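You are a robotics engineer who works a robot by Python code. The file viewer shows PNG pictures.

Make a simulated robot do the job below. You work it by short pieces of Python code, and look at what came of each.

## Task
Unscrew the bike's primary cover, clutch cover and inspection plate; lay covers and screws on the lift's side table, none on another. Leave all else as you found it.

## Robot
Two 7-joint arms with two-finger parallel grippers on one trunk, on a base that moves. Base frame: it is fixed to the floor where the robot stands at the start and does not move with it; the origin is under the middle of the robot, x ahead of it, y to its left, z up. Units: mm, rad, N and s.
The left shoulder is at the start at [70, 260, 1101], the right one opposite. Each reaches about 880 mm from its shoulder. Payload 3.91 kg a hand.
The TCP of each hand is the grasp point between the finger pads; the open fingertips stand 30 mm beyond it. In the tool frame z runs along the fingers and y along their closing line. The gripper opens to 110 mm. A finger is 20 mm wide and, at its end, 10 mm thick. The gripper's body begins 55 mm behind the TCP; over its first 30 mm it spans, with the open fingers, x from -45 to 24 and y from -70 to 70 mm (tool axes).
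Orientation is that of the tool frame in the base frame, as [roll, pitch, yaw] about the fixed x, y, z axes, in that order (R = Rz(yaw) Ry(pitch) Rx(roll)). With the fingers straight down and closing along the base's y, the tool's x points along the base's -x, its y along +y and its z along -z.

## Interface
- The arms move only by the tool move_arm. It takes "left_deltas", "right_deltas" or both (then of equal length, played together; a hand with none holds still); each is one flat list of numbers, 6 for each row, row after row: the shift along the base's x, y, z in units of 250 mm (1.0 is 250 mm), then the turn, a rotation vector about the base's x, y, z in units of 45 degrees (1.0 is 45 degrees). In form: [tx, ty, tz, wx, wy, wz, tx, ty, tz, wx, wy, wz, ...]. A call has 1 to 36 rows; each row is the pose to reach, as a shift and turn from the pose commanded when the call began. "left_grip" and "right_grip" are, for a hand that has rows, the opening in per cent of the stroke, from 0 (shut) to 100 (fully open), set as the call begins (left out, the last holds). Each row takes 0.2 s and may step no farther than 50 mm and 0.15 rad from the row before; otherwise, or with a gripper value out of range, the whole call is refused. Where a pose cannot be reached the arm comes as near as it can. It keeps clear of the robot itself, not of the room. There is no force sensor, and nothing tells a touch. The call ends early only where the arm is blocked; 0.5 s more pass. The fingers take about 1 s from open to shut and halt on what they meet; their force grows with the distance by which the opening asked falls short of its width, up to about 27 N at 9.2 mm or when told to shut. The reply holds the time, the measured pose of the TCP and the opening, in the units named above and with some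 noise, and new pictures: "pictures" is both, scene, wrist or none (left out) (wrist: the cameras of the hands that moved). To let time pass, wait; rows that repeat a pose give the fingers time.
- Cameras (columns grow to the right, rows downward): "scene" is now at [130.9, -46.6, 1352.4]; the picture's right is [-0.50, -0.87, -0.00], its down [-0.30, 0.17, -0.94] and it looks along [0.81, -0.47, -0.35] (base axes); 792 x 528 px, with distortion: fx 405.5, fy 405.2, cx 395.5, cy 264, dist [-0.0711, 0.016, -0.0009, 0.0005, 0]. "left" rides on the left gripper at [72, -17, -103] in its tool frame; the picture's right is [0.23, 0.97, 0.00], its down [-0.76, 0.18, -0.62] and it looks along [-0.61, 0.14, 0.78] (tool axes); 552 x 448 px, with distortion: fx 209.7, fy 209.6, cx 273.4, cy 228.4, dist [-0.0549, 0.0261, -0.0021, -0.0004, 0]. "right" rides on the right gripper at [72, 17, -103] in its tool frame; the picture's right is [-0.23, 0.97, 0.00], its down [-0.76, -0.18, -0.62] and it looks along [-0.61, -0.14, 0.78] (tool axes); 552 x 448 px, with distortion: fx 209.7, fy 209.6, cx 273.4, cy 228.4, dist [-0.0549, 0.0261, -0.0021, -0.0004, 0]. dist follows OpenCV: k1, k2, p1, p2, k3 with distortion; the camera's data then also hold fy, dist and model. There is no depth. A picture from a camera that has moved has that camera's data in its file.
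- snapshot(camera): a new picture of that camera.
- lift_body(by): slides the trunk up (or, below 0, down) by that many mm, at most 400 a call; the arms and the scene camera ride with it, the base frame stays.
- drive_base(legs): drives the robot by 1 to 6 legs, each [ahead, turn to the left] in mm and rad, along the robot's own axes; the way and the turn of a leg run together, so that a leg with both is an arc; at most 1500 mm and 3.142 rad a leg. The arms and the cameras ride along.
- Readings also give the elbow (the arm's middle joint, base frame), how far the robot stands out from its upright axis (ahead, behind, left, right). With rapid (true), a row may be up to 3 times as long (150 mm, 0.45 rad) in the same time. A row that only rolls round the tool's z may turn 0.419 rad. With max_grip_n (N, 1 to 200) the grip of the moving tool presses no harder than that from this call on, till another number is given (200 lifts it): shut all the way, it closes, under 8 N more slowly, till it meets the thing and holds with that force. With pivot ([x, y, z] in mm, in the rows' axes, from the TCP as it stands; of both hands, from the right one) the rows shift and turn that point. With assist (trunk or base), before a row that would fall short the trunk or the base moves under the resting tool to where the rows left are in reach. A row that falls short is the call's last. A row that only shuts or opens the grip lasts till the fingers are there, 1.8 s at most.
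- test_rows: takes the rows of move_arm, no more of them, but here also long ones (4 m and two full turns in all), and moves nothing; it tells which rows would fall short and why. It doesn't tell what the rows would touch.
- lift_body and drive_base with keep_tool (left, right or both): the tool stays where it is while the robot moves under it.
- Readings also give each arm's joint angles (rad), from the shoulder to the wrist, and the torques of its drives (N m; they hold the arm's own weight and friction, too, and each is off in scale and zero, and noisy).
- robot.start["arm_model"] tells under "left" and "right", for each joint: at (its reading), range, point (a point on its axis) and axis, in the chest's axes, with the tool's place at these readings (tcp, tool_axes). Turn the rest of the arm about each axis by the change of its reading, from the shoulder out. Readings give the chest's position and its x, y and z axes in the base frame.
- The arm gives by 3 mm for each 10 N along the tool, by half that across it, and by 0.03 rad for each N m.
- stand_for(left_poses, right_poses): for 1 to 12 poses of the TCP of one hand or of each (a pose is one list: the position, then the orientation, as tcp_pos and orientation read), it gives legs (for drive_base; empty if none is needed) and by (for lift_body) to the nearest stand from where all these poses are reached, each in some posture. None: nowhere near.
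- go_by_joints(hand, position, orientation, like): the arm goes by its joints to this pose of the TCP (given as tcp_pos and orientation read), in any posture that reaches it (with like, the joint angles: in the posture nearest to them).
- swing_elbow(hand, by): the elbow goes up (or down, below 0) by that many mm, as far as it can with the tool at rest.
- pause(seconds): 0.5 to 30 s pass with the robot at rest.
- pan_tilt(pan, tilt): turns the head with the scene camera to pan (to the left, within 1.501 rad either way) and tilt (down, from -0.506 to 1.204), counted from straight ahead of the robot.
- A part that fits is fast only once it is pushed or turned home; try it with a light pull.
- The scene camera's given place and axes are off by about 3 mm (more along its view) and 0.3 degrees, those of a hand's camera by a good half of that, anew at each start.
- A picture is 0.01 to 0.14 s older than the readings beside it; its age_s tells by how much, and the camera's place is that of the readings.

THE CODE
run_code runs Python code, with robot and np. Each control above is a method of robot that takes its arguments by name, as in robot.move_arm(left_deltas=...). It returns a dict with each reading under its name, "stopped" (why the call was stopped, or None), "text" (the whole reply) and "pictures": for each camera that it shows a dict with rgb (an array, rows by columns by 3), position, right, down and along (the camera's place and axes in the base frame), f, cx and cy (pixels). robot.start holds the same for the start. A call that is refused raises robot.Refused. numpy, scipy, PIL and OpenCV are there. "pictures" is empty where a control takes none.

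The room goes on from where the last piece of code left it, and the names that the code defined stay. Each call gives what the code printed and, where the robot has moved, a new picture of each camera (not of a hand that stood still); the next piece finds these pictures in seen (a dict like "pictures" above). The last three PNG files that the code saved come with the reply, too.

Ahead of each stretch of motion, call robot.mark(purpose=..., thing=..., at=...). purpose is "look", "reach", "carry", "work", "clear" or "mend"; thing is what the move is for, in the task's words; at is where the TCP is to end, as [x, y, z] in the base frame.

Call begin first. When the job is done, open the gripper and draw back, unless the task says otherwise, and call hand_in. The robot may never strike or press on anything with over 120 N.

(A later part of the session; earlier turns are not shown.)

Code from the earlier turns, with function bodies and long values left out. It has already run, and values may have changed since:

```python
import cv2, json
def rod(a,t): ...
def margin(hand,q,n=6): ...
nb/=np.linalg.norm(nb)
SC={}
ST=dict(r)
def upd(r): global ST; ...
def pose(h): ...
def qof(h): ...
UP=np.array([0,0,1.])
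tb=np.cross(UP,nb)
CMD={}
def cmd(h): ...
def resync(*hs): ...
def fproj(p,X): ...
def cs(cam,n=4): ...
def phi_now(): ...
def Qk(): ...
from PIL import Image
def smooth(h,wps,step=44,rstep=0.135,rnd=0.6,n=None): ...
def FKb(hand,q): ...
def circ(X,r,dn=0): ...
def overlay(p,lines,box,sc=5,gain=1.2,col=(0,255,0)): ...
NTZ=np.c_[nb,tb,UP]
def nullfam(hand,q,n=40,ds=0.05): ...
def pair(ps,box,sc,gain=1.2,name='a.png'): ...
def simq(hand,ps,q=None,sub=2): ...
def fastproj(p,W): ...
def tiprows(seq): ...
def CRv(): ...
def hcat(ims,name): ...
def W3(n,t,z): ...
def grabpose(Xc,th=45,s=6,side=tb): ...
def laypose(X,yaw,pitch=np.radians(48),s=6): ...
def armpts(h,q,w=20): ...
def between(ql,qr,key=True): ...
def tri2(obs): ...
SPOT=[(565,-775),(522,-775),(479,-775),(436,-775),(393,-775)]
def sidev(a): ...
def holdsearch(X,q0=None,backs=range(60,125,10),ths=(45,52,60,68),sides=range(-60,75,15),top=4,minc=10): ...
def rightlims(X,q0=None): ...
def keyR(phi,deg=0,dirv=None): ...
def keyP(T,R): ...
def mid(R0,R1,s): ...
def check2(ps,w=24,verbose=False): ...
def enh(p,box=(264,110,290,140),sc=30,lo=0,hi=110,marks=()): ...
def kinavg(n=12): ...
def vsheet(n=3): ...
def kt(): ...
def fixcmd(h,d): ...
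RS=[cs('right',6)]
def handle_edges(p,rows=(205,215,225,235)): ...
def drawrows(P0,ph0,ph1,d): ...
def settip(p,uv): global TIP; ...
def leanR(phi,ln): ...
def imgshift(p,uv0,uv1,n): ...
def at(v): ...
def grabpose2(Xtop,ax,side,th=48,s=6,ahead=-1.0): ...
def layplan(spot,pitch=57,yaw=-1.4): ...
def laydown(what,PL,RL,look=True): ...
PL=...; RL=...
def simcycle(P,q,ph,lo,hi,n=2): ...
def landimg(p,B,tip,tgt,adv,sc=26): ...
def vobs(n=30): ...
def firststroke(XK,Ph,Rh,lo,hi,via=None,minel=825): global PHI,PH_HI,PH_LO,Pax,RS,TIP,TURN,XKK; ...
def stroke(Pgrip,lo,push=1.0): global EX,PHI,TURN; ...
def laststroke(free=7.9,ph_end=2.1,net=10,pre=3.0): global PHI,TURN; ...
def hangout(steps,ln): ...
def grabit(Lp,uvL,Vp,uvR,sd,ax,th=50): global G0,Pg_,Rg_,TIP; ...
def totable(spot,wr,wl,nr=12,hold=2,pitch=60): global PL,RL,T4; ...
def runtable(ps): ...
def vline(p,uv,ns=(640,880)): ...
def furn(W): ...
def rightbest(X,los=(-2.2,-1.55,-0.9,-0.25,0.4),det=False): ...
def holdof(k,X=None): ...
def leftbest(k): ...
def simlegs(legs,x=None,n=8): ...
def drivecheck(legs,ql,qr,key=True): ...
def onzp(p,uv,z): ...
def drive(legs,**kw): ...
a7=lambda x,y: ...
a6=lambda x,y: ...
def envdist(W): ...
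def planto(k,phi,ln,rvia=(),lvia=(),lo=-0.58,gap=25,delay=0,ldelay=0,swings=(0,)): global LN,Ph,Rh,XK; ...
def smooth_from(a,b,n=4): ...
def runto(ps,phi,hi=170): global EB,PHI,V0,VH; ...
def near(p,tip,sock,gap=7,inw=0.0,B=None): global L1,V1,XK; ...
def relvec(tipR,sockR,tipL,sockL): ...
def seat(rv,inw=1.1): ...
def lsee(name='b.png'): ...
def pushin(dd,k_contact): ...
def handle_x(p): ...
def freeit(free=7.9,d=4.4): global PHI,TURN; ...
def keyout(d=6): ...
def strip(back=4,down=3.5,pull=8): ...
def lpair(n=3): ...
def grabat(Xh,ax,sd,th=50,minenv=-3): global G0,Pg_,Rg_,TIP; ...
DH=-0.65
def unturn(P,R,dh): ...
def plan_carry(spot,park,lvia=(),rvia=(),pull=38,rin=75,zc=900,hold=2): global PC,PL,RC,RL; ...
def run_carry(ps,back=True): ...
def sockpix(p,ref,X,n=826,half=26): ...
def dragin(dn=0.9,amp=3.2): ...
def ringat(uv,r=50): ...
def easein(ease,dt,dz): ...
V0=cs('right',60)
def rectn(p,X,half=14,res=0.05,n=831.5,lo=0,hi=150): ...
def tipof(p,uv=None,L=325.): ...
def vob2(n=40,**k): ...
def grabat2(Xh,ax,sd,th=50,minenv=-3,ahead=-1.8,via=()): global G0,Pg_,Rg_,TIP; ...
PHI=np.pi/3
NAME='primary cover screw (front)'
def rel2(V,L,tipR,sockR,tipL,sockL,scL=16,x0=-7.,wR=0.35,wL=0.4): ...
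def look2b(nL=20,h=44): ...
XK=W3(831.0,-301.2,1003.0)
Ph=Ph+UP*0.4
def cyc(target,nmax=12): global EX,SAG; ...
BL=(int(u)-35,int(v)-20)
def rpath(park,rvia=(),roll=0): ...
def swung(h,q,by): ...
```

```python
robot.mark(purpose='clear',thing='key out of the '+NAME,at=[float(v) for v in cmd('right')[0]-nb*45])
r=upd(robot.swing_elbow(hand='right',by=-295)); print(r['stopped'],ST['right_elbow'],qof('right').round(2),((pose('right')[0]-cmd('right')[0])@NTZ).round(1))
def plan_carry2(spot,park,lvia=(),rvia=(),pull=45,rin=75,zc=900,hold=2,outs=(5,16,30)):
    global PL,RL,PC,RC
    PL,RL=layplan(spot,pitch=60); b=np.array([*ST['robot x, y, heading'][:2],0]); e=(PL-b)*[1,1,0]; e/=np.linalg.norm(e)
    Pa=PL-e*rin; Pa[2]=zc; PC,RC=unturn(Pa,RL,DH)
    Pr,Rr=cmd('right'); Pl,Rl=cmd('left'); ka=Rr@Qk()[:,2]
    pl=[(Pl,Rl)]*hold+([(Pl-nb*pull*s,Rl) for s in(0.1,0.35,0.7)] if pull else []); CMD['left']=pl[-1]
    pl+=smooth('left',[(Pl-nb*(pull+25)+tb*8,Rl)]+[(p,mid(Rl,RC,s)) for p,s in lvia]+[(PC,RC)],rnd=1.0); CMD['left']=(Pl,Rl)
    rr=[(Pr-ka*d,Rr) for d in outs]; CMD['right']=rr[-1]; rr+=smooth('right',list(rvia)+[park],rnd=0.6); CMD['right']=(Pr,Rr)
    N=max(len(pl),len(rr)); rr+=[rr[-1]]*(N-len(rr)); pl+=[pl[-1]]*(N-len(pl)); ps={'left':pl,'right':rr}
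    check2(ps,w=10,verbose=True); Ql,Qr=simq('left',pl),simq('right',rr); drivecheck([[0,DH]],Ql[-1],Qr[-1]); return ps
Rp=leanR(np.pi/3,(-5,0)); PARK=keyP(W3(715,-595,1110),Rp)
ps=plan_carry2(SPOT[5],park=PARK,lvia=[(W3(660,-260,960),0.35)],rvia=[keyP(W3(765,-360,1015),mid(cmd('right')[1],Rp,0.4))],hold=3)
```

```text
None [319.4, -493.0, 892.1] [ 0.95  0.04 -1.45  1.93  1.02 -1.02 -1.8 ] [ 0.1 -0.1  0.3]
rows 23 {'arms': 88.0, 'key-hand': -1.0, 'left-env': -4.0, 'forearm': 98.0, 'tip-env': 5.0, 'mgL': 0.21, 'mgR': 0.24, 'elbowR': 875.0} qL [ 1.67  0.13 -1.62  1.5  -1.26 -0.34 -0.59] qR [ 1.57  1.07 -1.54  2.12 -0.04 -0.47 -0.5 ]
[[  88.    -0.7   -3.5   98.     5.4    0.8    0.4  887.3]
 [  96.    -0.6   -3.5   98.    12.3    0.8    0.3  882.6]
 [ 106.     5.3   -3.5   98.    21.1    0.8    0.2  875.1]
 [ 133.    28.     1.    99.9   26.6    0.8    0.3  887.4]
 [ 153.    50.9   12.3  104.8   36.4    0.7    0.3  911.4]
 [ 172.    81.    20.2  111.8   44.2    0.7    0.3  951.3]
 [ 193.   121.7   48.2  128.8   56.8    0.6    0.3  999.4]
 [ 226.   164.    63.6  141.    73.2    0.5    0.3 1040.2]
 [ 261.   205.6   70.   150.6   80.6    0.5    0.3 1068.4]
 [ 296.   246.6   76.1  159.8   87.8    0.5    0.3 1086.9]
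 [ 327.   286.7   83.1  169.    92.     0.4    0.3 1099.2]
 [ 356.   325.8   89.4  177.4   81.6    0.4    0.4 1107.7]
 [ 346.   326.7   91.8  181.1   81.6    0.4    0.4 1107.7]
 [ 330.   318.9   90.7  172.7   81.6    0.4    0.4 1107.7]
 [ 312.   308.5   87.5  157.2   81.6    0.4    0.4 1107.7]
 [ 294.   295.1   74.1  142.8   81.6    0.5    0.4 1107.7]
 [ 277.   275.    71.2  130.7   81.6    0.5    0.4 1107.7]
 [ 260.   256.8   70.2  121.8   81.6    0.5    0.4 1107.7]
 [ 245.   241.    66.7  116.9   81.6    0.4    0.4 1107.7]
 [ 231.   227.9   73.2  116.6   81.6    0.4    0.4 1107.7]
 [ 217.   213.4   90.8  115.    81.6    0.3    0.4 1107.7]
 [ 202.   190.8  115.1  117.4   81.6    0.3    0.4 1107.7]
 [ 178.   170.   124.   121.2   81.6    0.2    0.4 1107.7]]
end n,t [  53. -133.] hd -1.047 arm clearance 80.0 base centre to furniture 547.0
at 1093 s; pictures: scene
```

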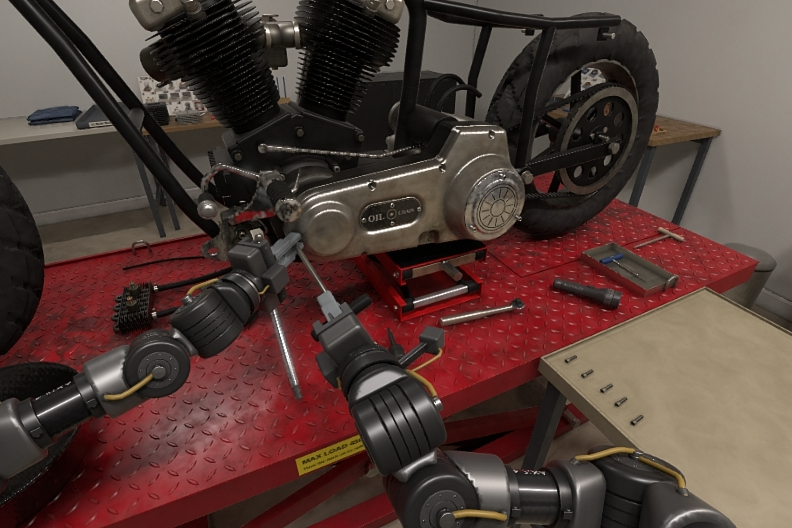

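```python
print(run_carry(ps)); PHI=np.pi/3; print(ST['robot x, y, heading'],phi_now())
```

```text
every row is in reach
base [  50. -131.] -1.046
left t 1100.7 pos [ 382.4 -660.7  901.4] err [ 0.4 -1.2  1.4] rot err [-0.001 -0.003  0.003] w 8.8 q [ 1.68  0.13 -1.64  1.51 -1.24 -0.33 -0.58]
right t 1100.7 pos [ 183.  -768.1 1109. ] err [-0.9 -1.8 -0.9] rot err [ 0.005 -0.005 -0.005] w 16.2 q [ 1.55  1.07 -1.53  2.12 -0.04 -0.48 -0.51]
every row is in reach
corner z 722.4 w 8.8
base [  53. -129.] -0.393
left t 1107.8 pos [ 645.6 -355.   900.4] err [ 1.9 -1.5  0.4] rot err [ 0.    -0.002  0.003] w 21.6 q [ 1.68  0.13 -1.64  1.51 -1.25 -0.34 -0.58]
right t 1107.8 pos [ 553.1 -562.8 1108.5] err [ 1.8 -4.2 -1.4] rot err [ 0.006 -0.002 -0.004] w 16.2 q [ 1.55  1.07 -1.52  2.12 -0.04 -0.48 -0.51]
True
[65.5, -123.6, -0.393] 1.0452870915336447
at 1108 s; pictures: scene, right, left, a.png
```

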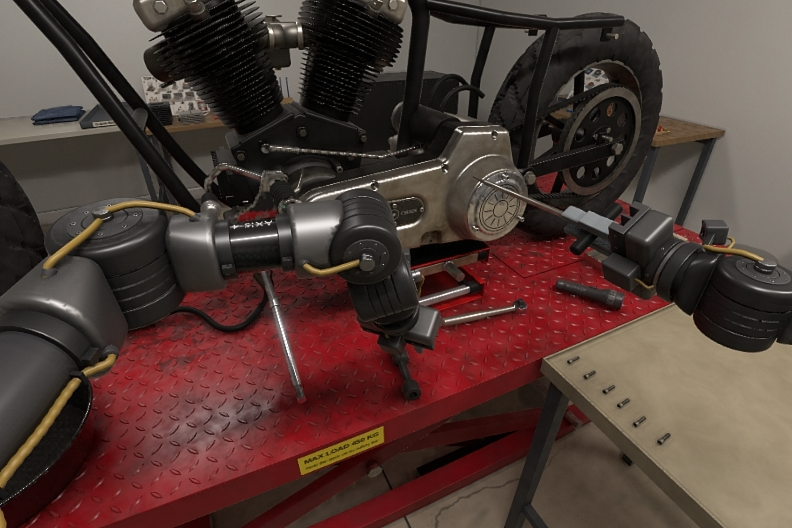

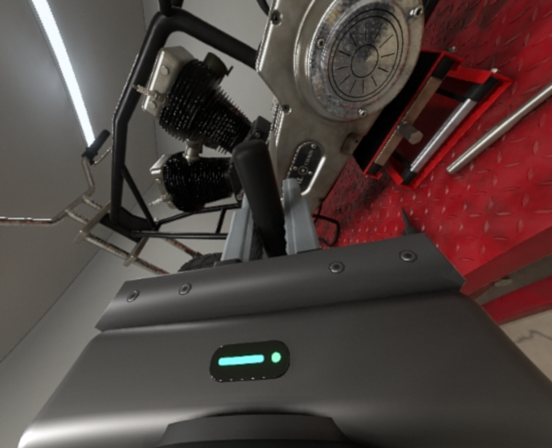

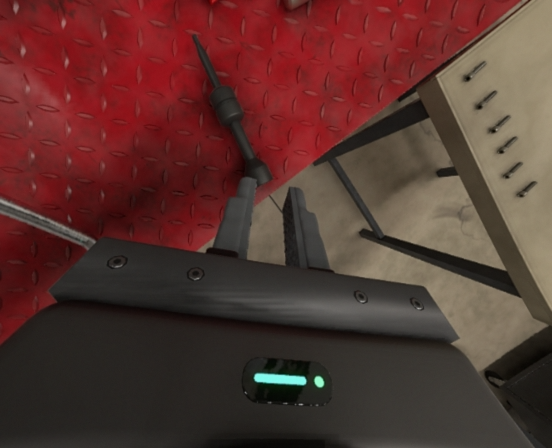

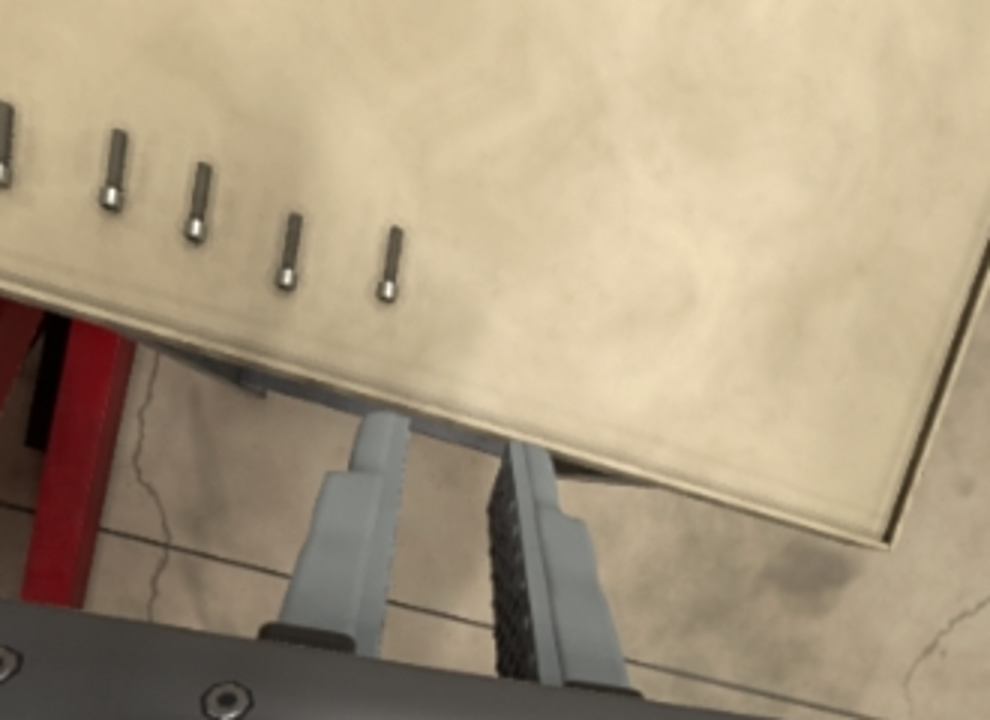

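```python
resync('left','right'); TIP=np.array([0,0,222.]); NAME='primary cover screw (top corner)'
ps,c=planto('topcorner',np.pi/3,(-5,1.5),lvia=[(W3(640,-430,1020),0.6)],lo=-0.9,delay=4,gap=18,swings=(0,-60))
print(((Ph-XK)@NTZ).round(1))
```

```text
rows 14 {'arms': 81.0, 'key-hand': 23.0, 'left-env': 33.0, 'forearm': 61.0, 'tip-env': 2.0, 'mgL': 0.27, 'mgR': 0.39, 'elbowR': 1099.0} qL [ 1.34  0.13 -1.2   1.21 -0.06 -0.49 -0.37] qR [ 1.53  0.84 -1.54  1.8  -0.03 -0.39 -0.54]
 swing 0 path mg 0.39 {'elbow': array([ 167., -686.,  947.]), 'mg': 0.58, 'j7': (np.float64(-2.36), np.float64(2.84))}
 swing -60 path mg 0.39 {'elbow': array([ 212., -602.,  882.]), 'mg': 0.64, 'j7': (np.float64(-2.53), np.float64(2.56))}
[-80.    6.9   0.6]
at 1108 s; pictures: none, as the robot has not moved
```

```python
def lzoom(L,X=None,h=56,sc=16,name='b.png',marks=True,gain=1.6):
    global BL
    X=XK if X is None else X; u,v=fproj(L,X)[0]; BL=(int(u)-22,int(v)-16); bx=(BL[0],BL[1],BL[0]+44,BL[1]+h)
    hcat([overlay(L,[],bx,sc,gain=gain),overlay(L,[circ(X,4.75),circ(X,2.9),np.array([X,X-nb*30])],bx,sc,gain=gain)],name)
if runto(ps,np.pi/3,hi=190):
    L0=cs('left',20); lzoom(L0)
```

```text
every row is in reach
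kin [-17.3   0.6   2.3] cmd [-18.   0.   0.]
at 1111 s; pictures: scene, right, left, a.png, b.png
```

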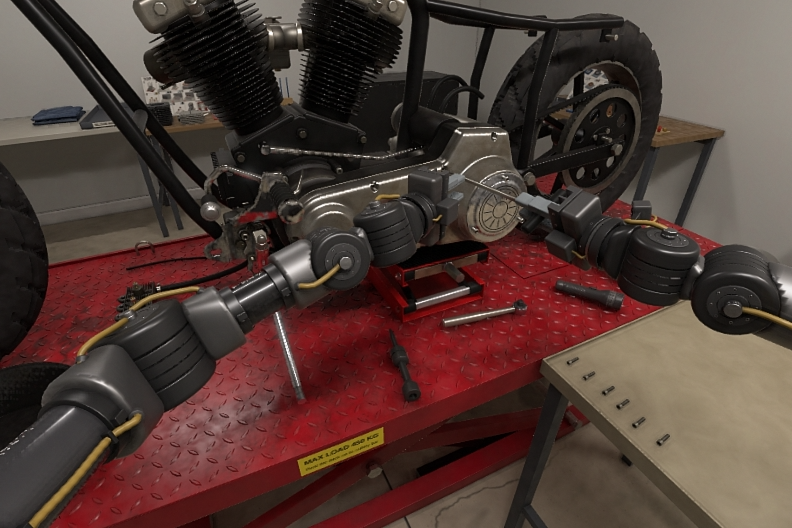

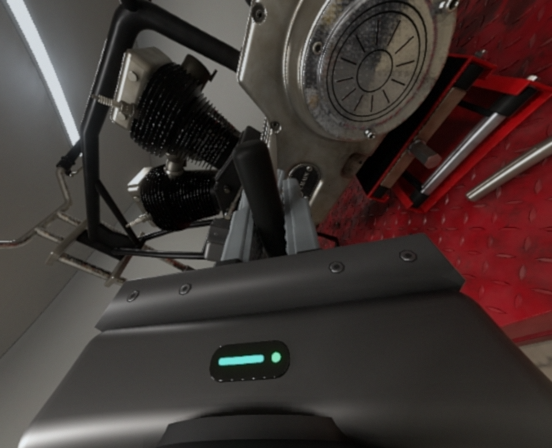

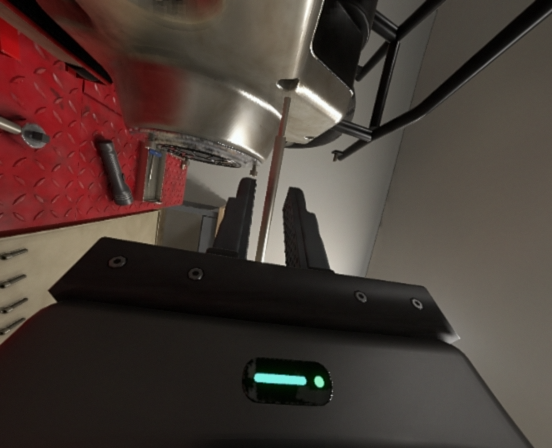

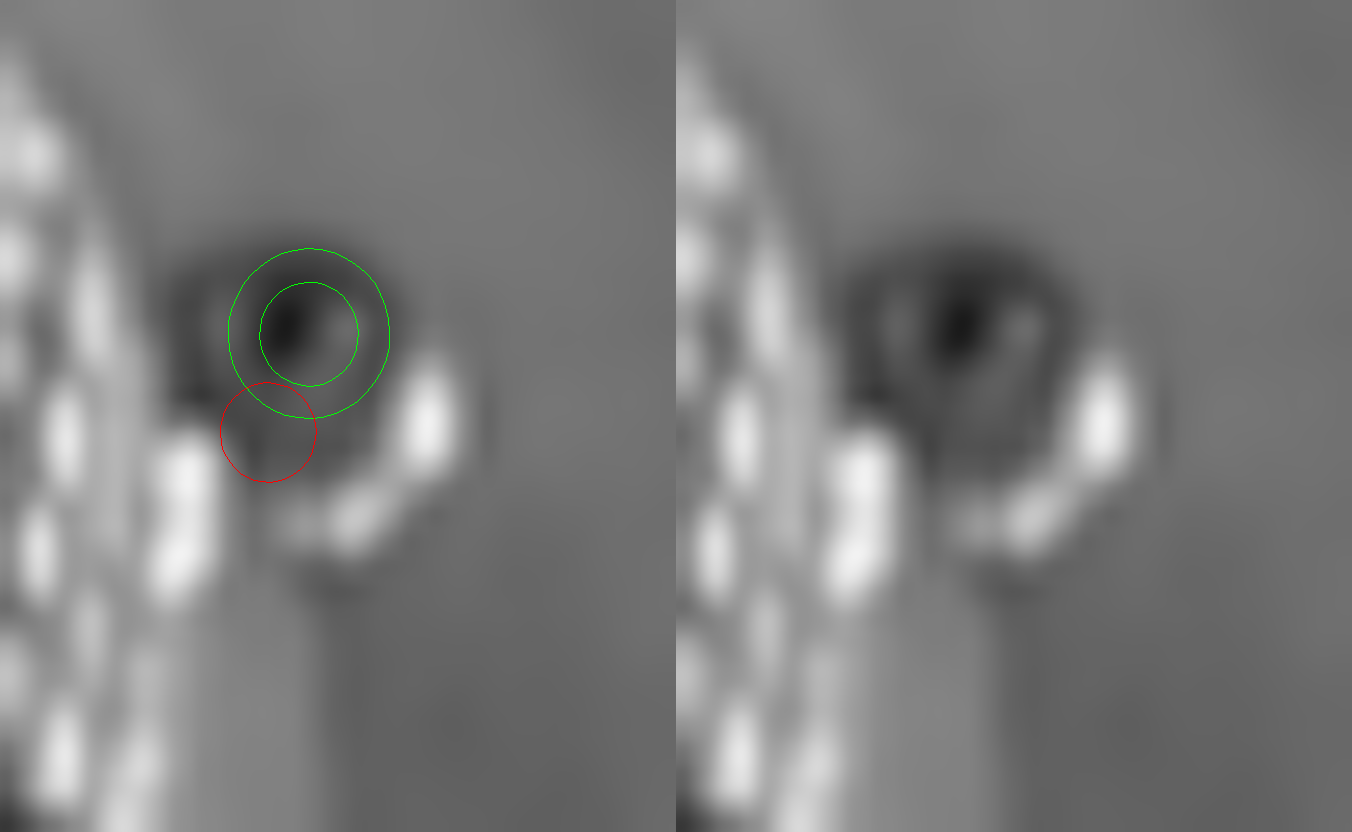

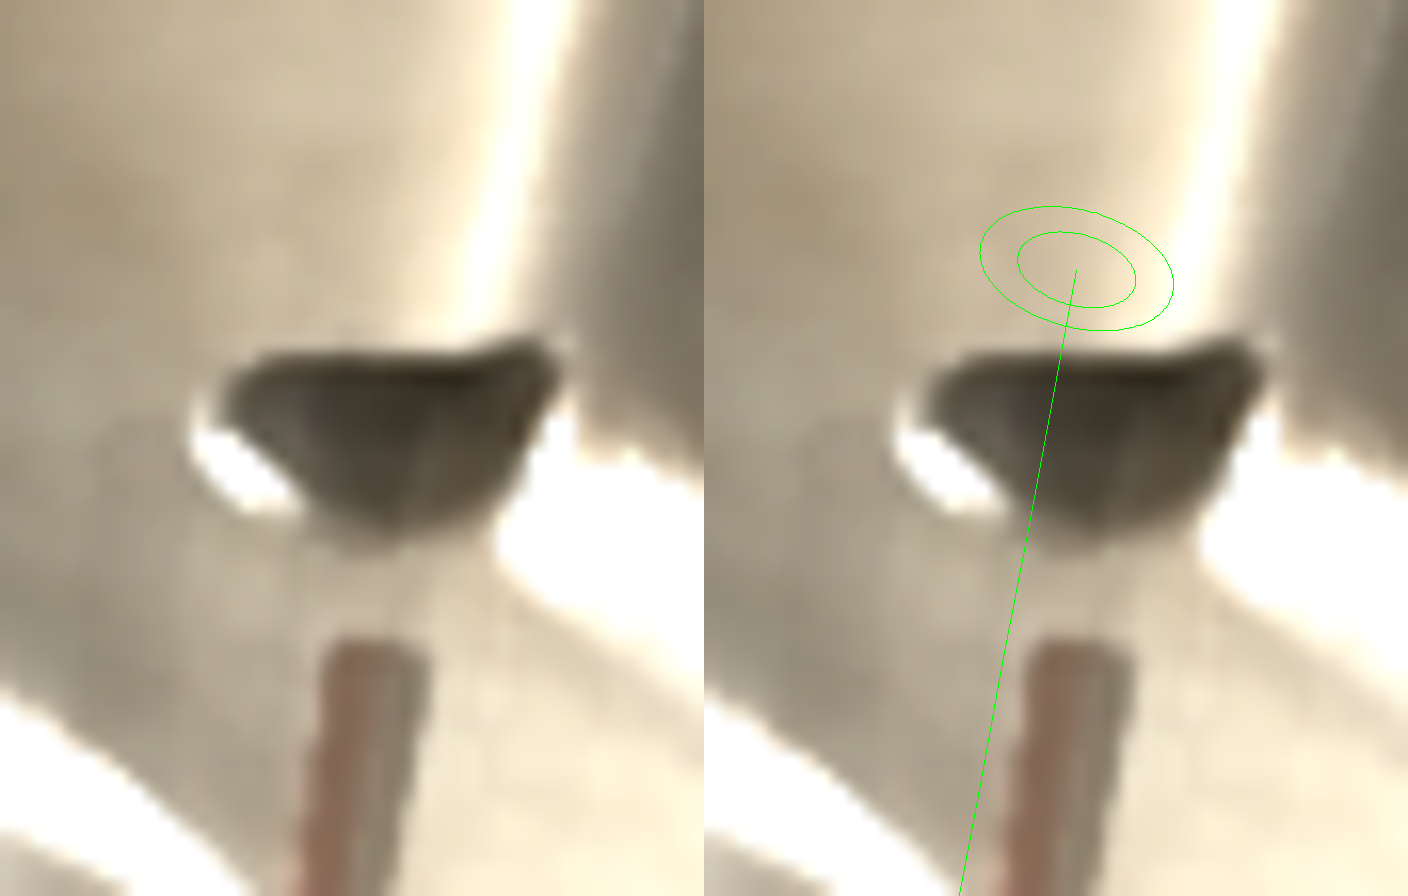

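```python
d=np.array([11.5,-0.5,-2.0]); tiprows([(d*s,0) for s in(0.45,0.85,1)]); V1,L1=look2b()
```

```text
kin n -7.1 cmd n -6.5
at 1112 s; pictures: scene, right, a.png
```

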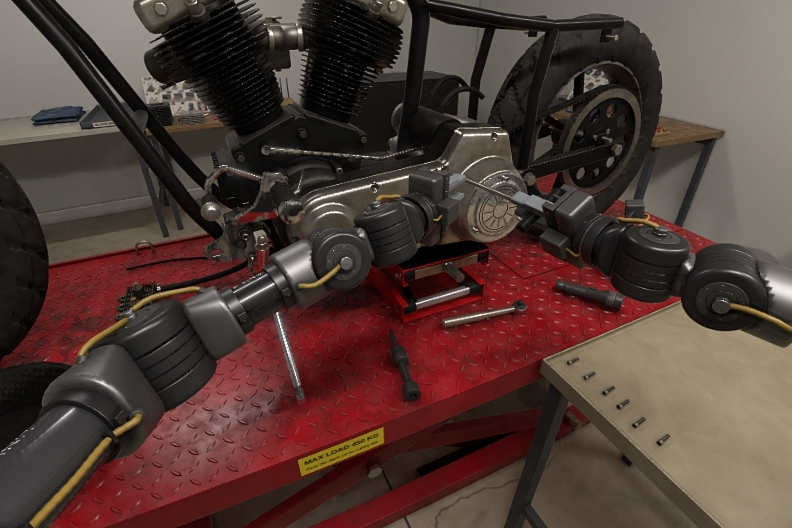

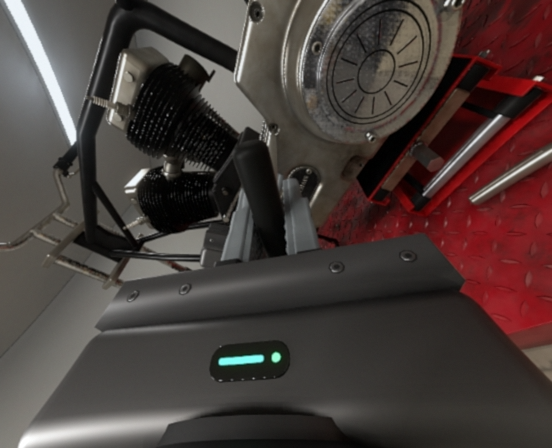

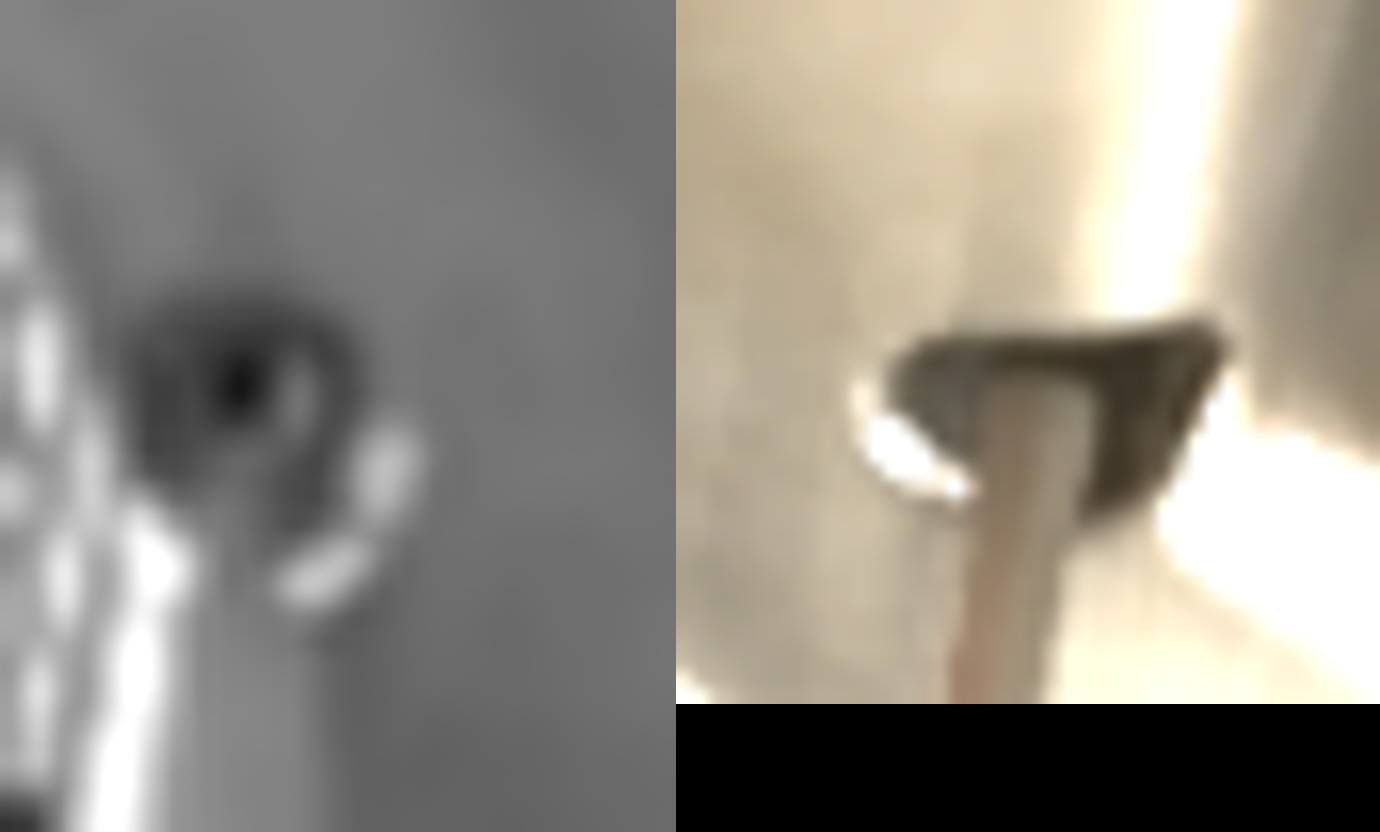

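```python
pair([RS[0],RS[-1],V1],(215,110,325,265),5,gain=2.2); print([handle_edges(p)[:,0] for p in (RS[0],RS[-1],V1)],handle_x(V1))
```

```text
[array([248.514, 250.218, 255.054, 258.634], dtype=float32), array([248.502, 251.006, 253.643, 258.565], dtype=float32), array([250.469, 252.769, 253.407, 255.418], dtype=float32)] 45.75
at 1112 s; pictures: a.png
```

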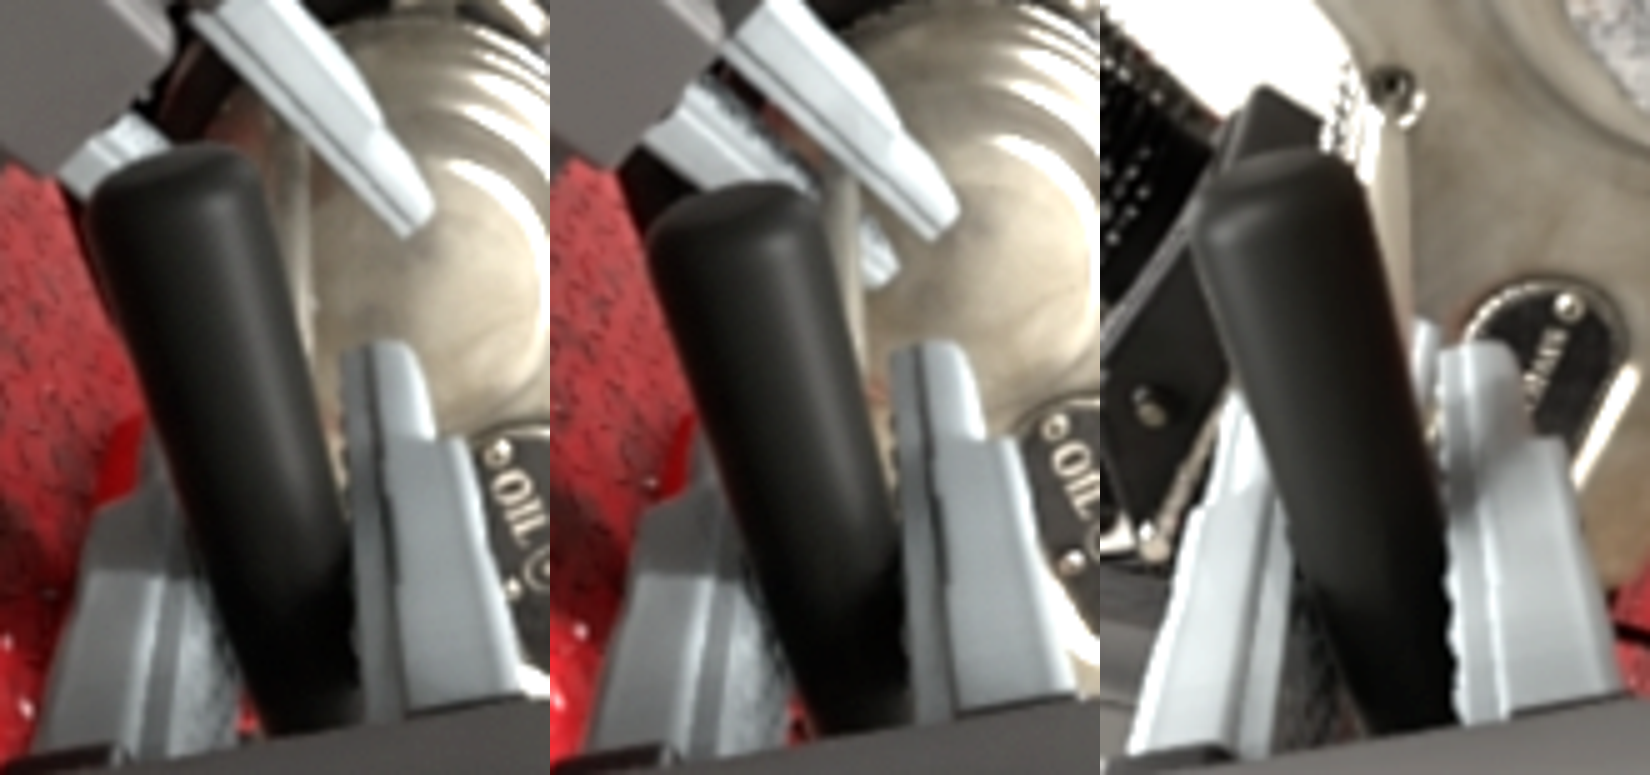

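```python
d=np.array([6.5,-1.8,0.1]); tiprows([(d*[0.45,0.8,0.8],0),(d*[0.85,1,1],0),(d,0)]); V2,L2=look2b()
```

```text
kin n -6.8 cmd n -0.0
at 1113 s; pictures: scene, right, a.png
```

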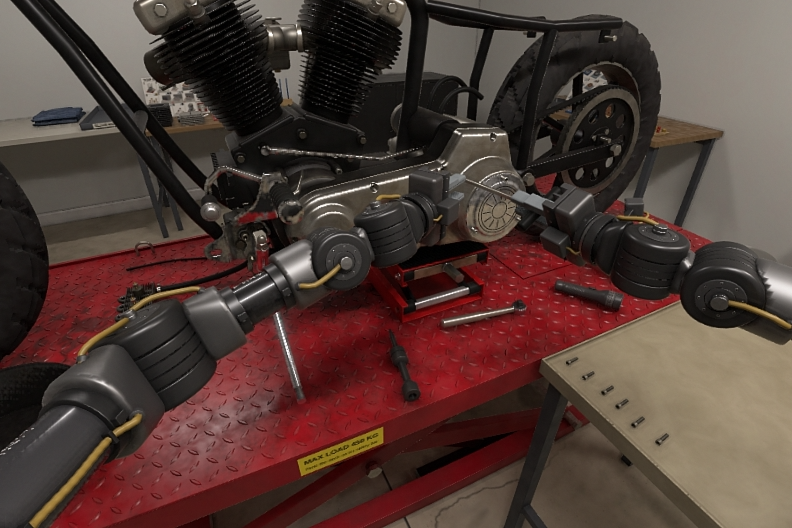

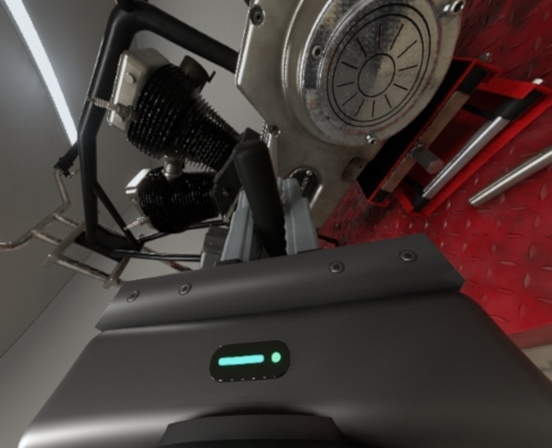

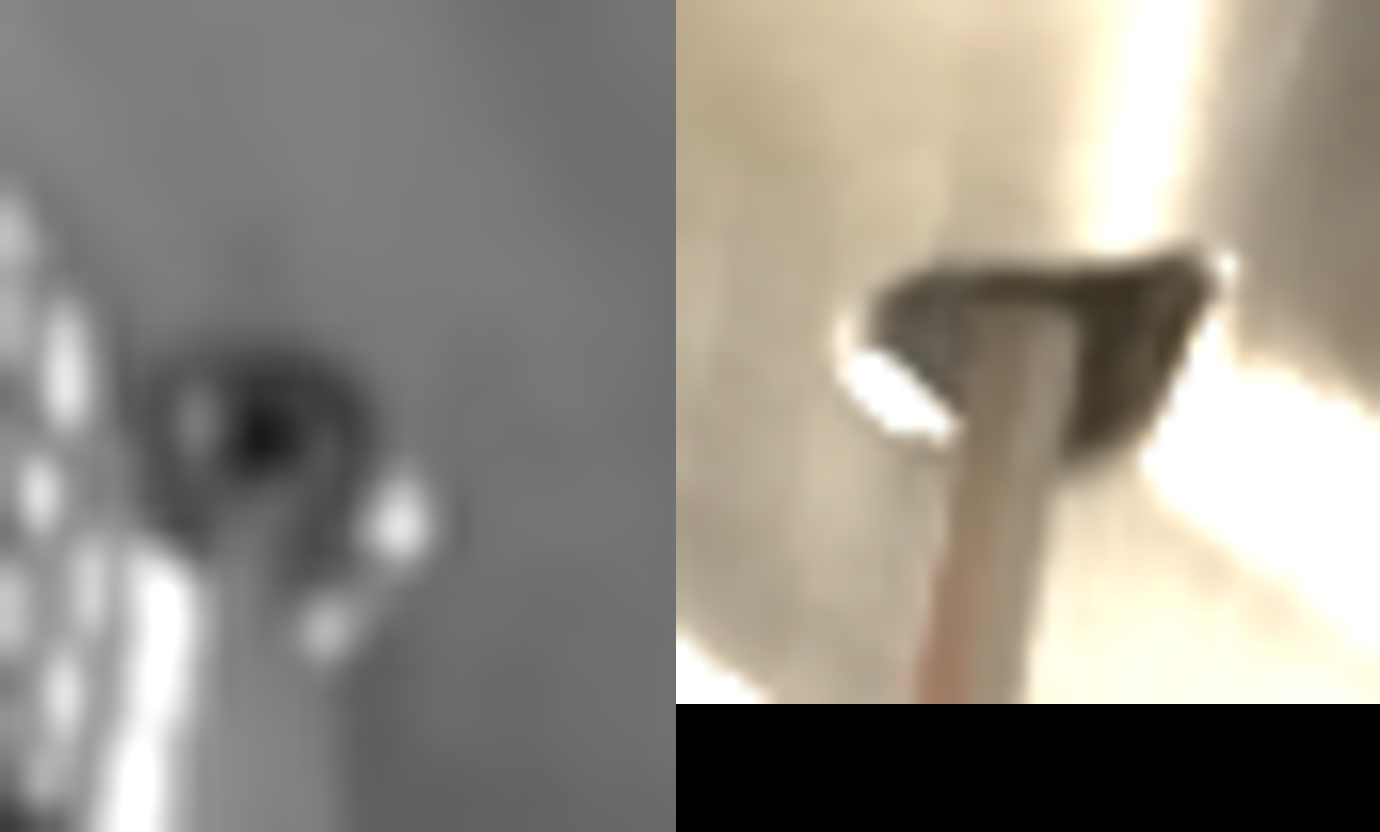

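```python
robot.mark(purpose='mend',thing='key caught at the counterbore of the '+NAME,at=[float(v) for v in XK-nb*230])
tiprows([([-5,0,0],0),([-8.5,-0.3,0],0),([-8.5,-2.0,0.2],0)]); V3,L3=look2b()
```

```text
kin n -8.2 cmd n -8.5
at 1114 s; pictures: scene, a.png
```

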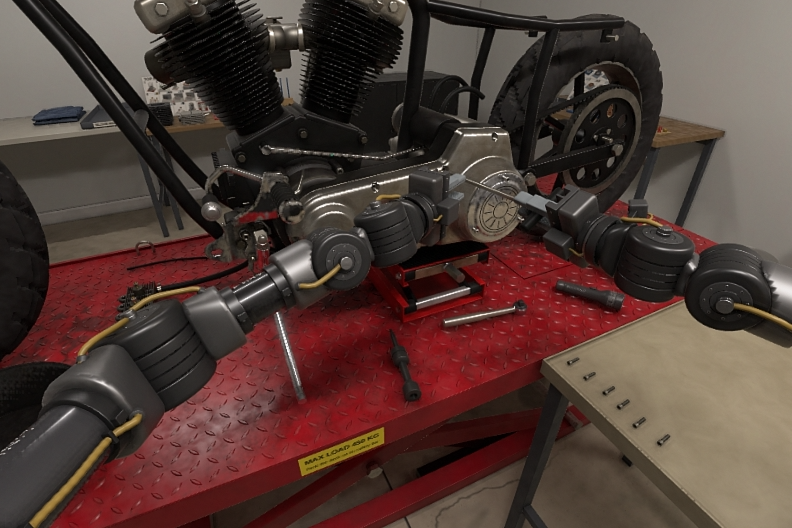

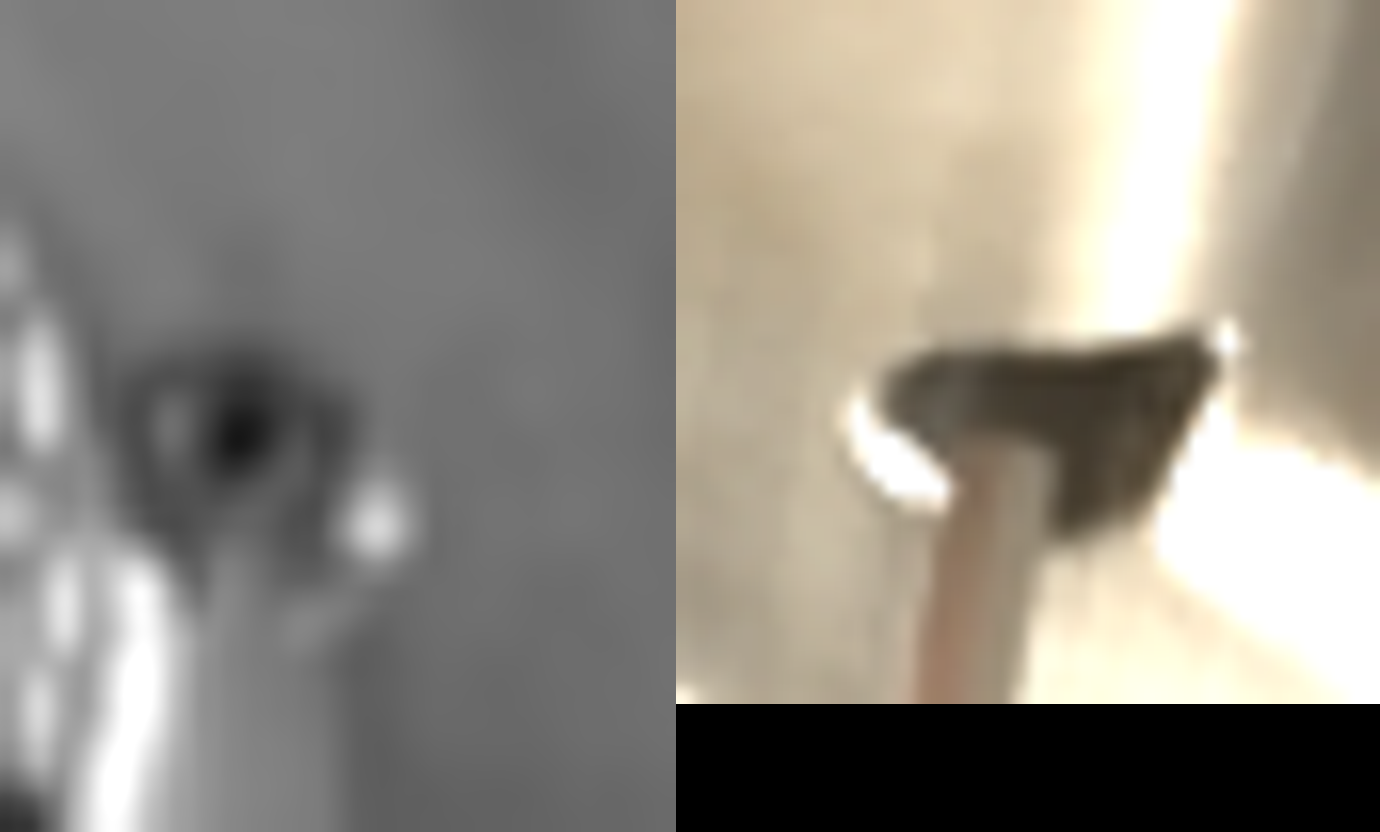

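```python
V3=cs('right',80)
def col(p,box=(264,118,286,150),sc=22,lo=20,hi=150):
    a=np.asarray(p['rgb'],np.float32)[box[1]:box[3],box[0]:box[2]]; a=cv2.resize(a,None,fx=sc,fy=sc,interpolation=cv2.INTER_LANCZOS4)
    return Image.fromarray((np.clip((a-lo)/(hi-lo),0,1)*255).astype(np.uint8))
hcat([col(p) for p in(V0,V1,V3)],'a.png')
for p in(V1,V3): print(np.asarray(p['rgb'],np.float32).mean(2)[124:142,268:280].round().astype(int))
```

```text
[[ 51  44  37  32  29  27  27  31  36  50  62  65]
 [ 47  35  35  28  21  17  24  34  27  38  57  64]
 [ 51  31  27  27  15   8  27  51  34  36  56  64]
 [ 61  32  26  30  16  12  34  60  38  36  58  67]
 [ 73  34  29  32  29  32  42  53  35  47  80  85]
 [ 85  39  32  37  45  50  46  38  34  65 111 110]
 [ 93  62  42  44  52  51  41  33  38  74 120 104]
 [118 123  75  61  63  55  42  35  42  71 106  86]
 [135 175 128  84  67  57  46  44  64  84  81  65]
 [123 191 187 116  70  60  58  85 112 116  76  56]
 [118 186 181 111  70  65  80 123 124  87  56  53]
 [128 179 140  90  72  68  69  83  73  50  47  53]
 [155 194 133  84  75  70  67  64  49  45  49  53]
 [171 206 136  85  76  73  71  68  54  47  49  52]
 [172 200 133  85  77  76  74  70  55  48  49  52]
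 [176 182 121  86  78  77  75  71  56  48  49  51]
 [196 170 112  86  79  76  75  71  57  49  49  50]
 [206 160 103  85  78  75  73  71  59  50  48  48]]
[[ 60  64  63  59  55  54  56  60  63  64  65  66]
 [ 54  54  49  47  41  38  43  51  58  63  65  65]
 [ 47  40  37  36  28  23  30  40  50  57  64  64]
 [ 42  35  50  40  23  16  23  32  35  46  61  64]
 [ 42  37  59  40  14   7  20  34  29  41  61  63]
 [ 49  35  48  35  15  13  28  42  31  47  68  65]
 [ 55  36  38  36  28  32  41  43  38  61  90  76]
 [ 62  40  36  38  41  47  46  37  42  85 128  96]
 [ 84  57  38  40  50  53  45  38  50 101 148 104]
 [124 115  63  47  66  62  50  43  48  71  96  74]
 [149 180 105  57  75  68  56  52  56  64  63  58]
 [144 190 125  77  80  71  65  71  71  65  55  55]
 [141 189 144  98  81  71  69  75  67  53  49  53]
 [163 203 149  98  80  72  69  67  57  47  48  52]
 [174 208 147  96  81  73  69  66  59  49  48  51]
 [177 201 141  95  82  74  71  68  62  49  47  51]
 [190 184 130  96  83  75  73  70  64  50  47  50]
 [204 167 119  95  83  76  73  71  65  51  46  48]]
at 1114 s; pictures: a.png
```

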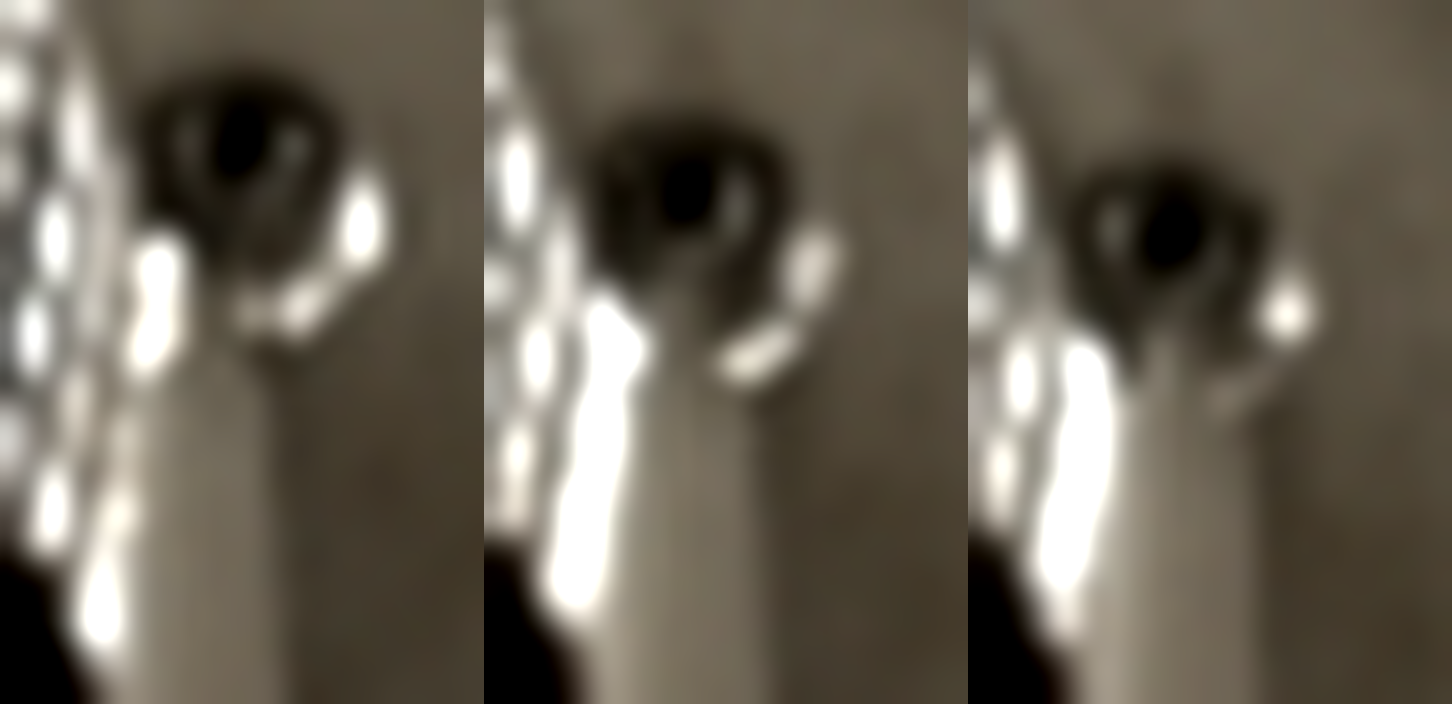

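```python
robot.mark(purpose='reach',thing=NAME+' with the key',at=[float(v) for v in XK-nb*222])
d=np.array([6.0,-2.8,1.7]); tiprows([(d*[0.05,0.8,0.8],0),(d*[0.3,1,1],0),(d*[0.75,1,1],0),(d,0)]); V4,L4=look2b(); hcat([col(p) for p in(V3,V4)],'b.png')
```

```text
kin n -3.6 cmd n -2.5
at 1115 s; pictures: scene, right, a.png, b.png
```

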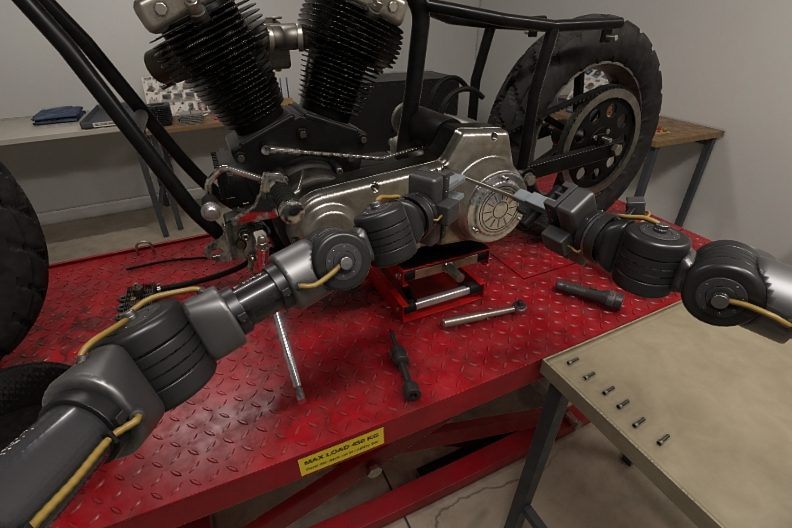

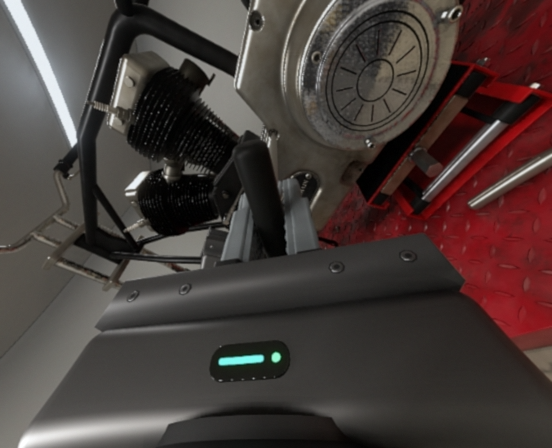

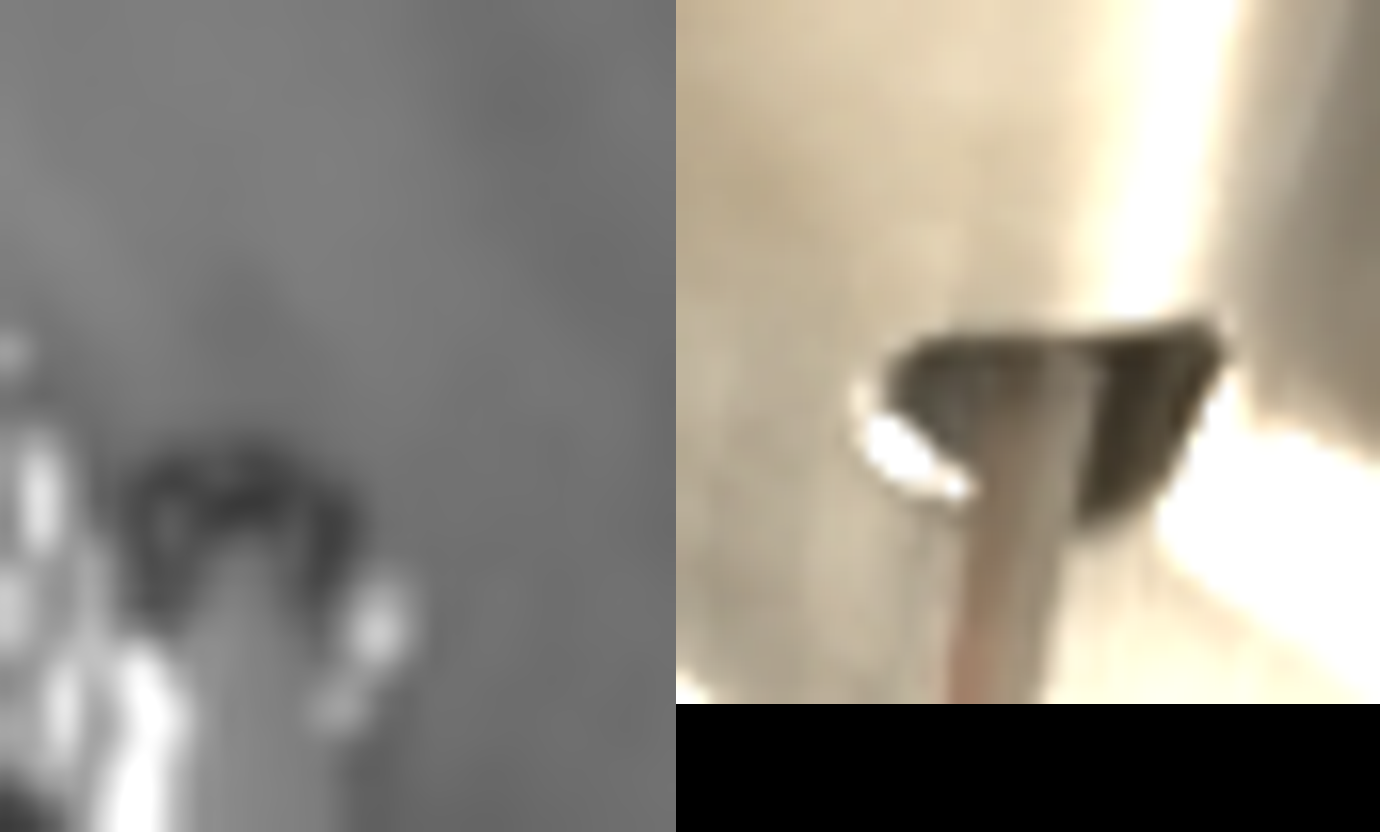

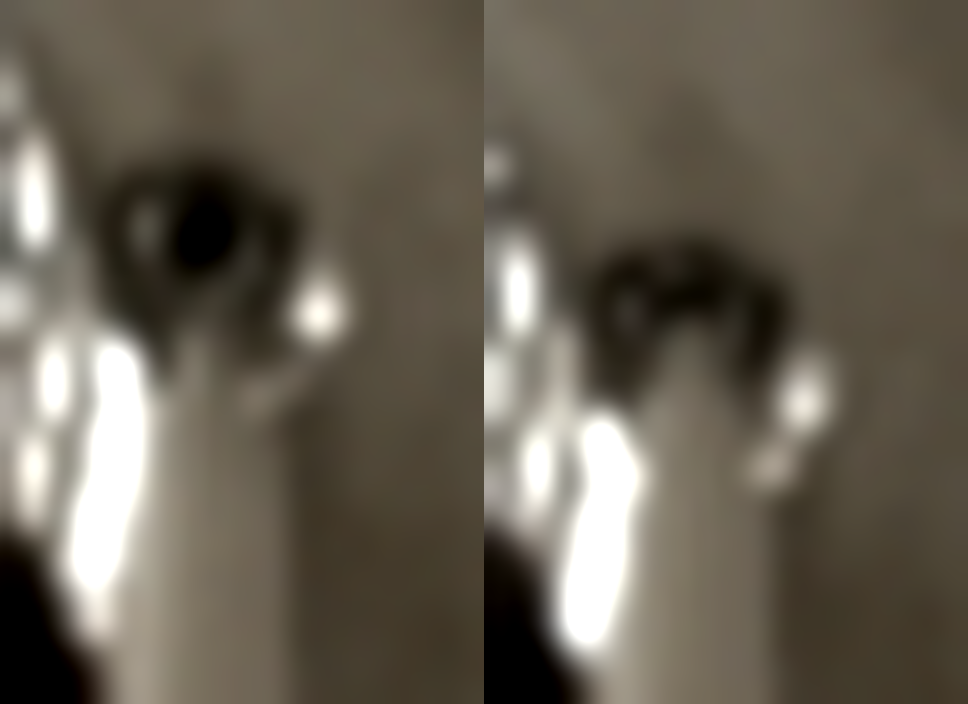

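```python
for nm,v in(('n',nb),('t',tb),('z',UP)): print(nm,((fastproj(L0,XK-nb*8+v)-fastproj(L0,XK-nb*8))*16).round(1),((fastproj(V4,XK+v)-fastproj(V4,XK))*22).round(1))
uL=lambda x,y:np.array([BL[0]+x/16-0.5,BL[1]+y/16-0.5]); uR=lambda x,y:np.array([264+x/22-0.5,118+y/22-0.5])
print('tip L0/V0',tri2([(L0,uL(378,672)),(V0,uR(208,315))]))
print('mouth',tri2([(L0,uL(385,440)),(V0,uR(240,195))]))
bx=(BL[0]-8,BL[1]+10,BL[0]+42,BL[1]+100)
pair([L1,L3,L4],bx,10,gain=1.3)
```

```text
n [  4.  -21.5] [ 0.1 -5.2]
t [  3.6 -10.7] [-4.2 14.4]
z [20.   5.6] [-14.1  -4.4]
tip L0/V0 (array([ 865.368, -514.11 , 1091.275]), [array([-0.7, -0.1]), array([-0.4, -0.1])])
mouth (array([ 878.035, -517.117, 1090.122]), [array([-0.5, -0.1]), array([-0.2, -0. ])])
at 1115 s; pictures: a.png
```

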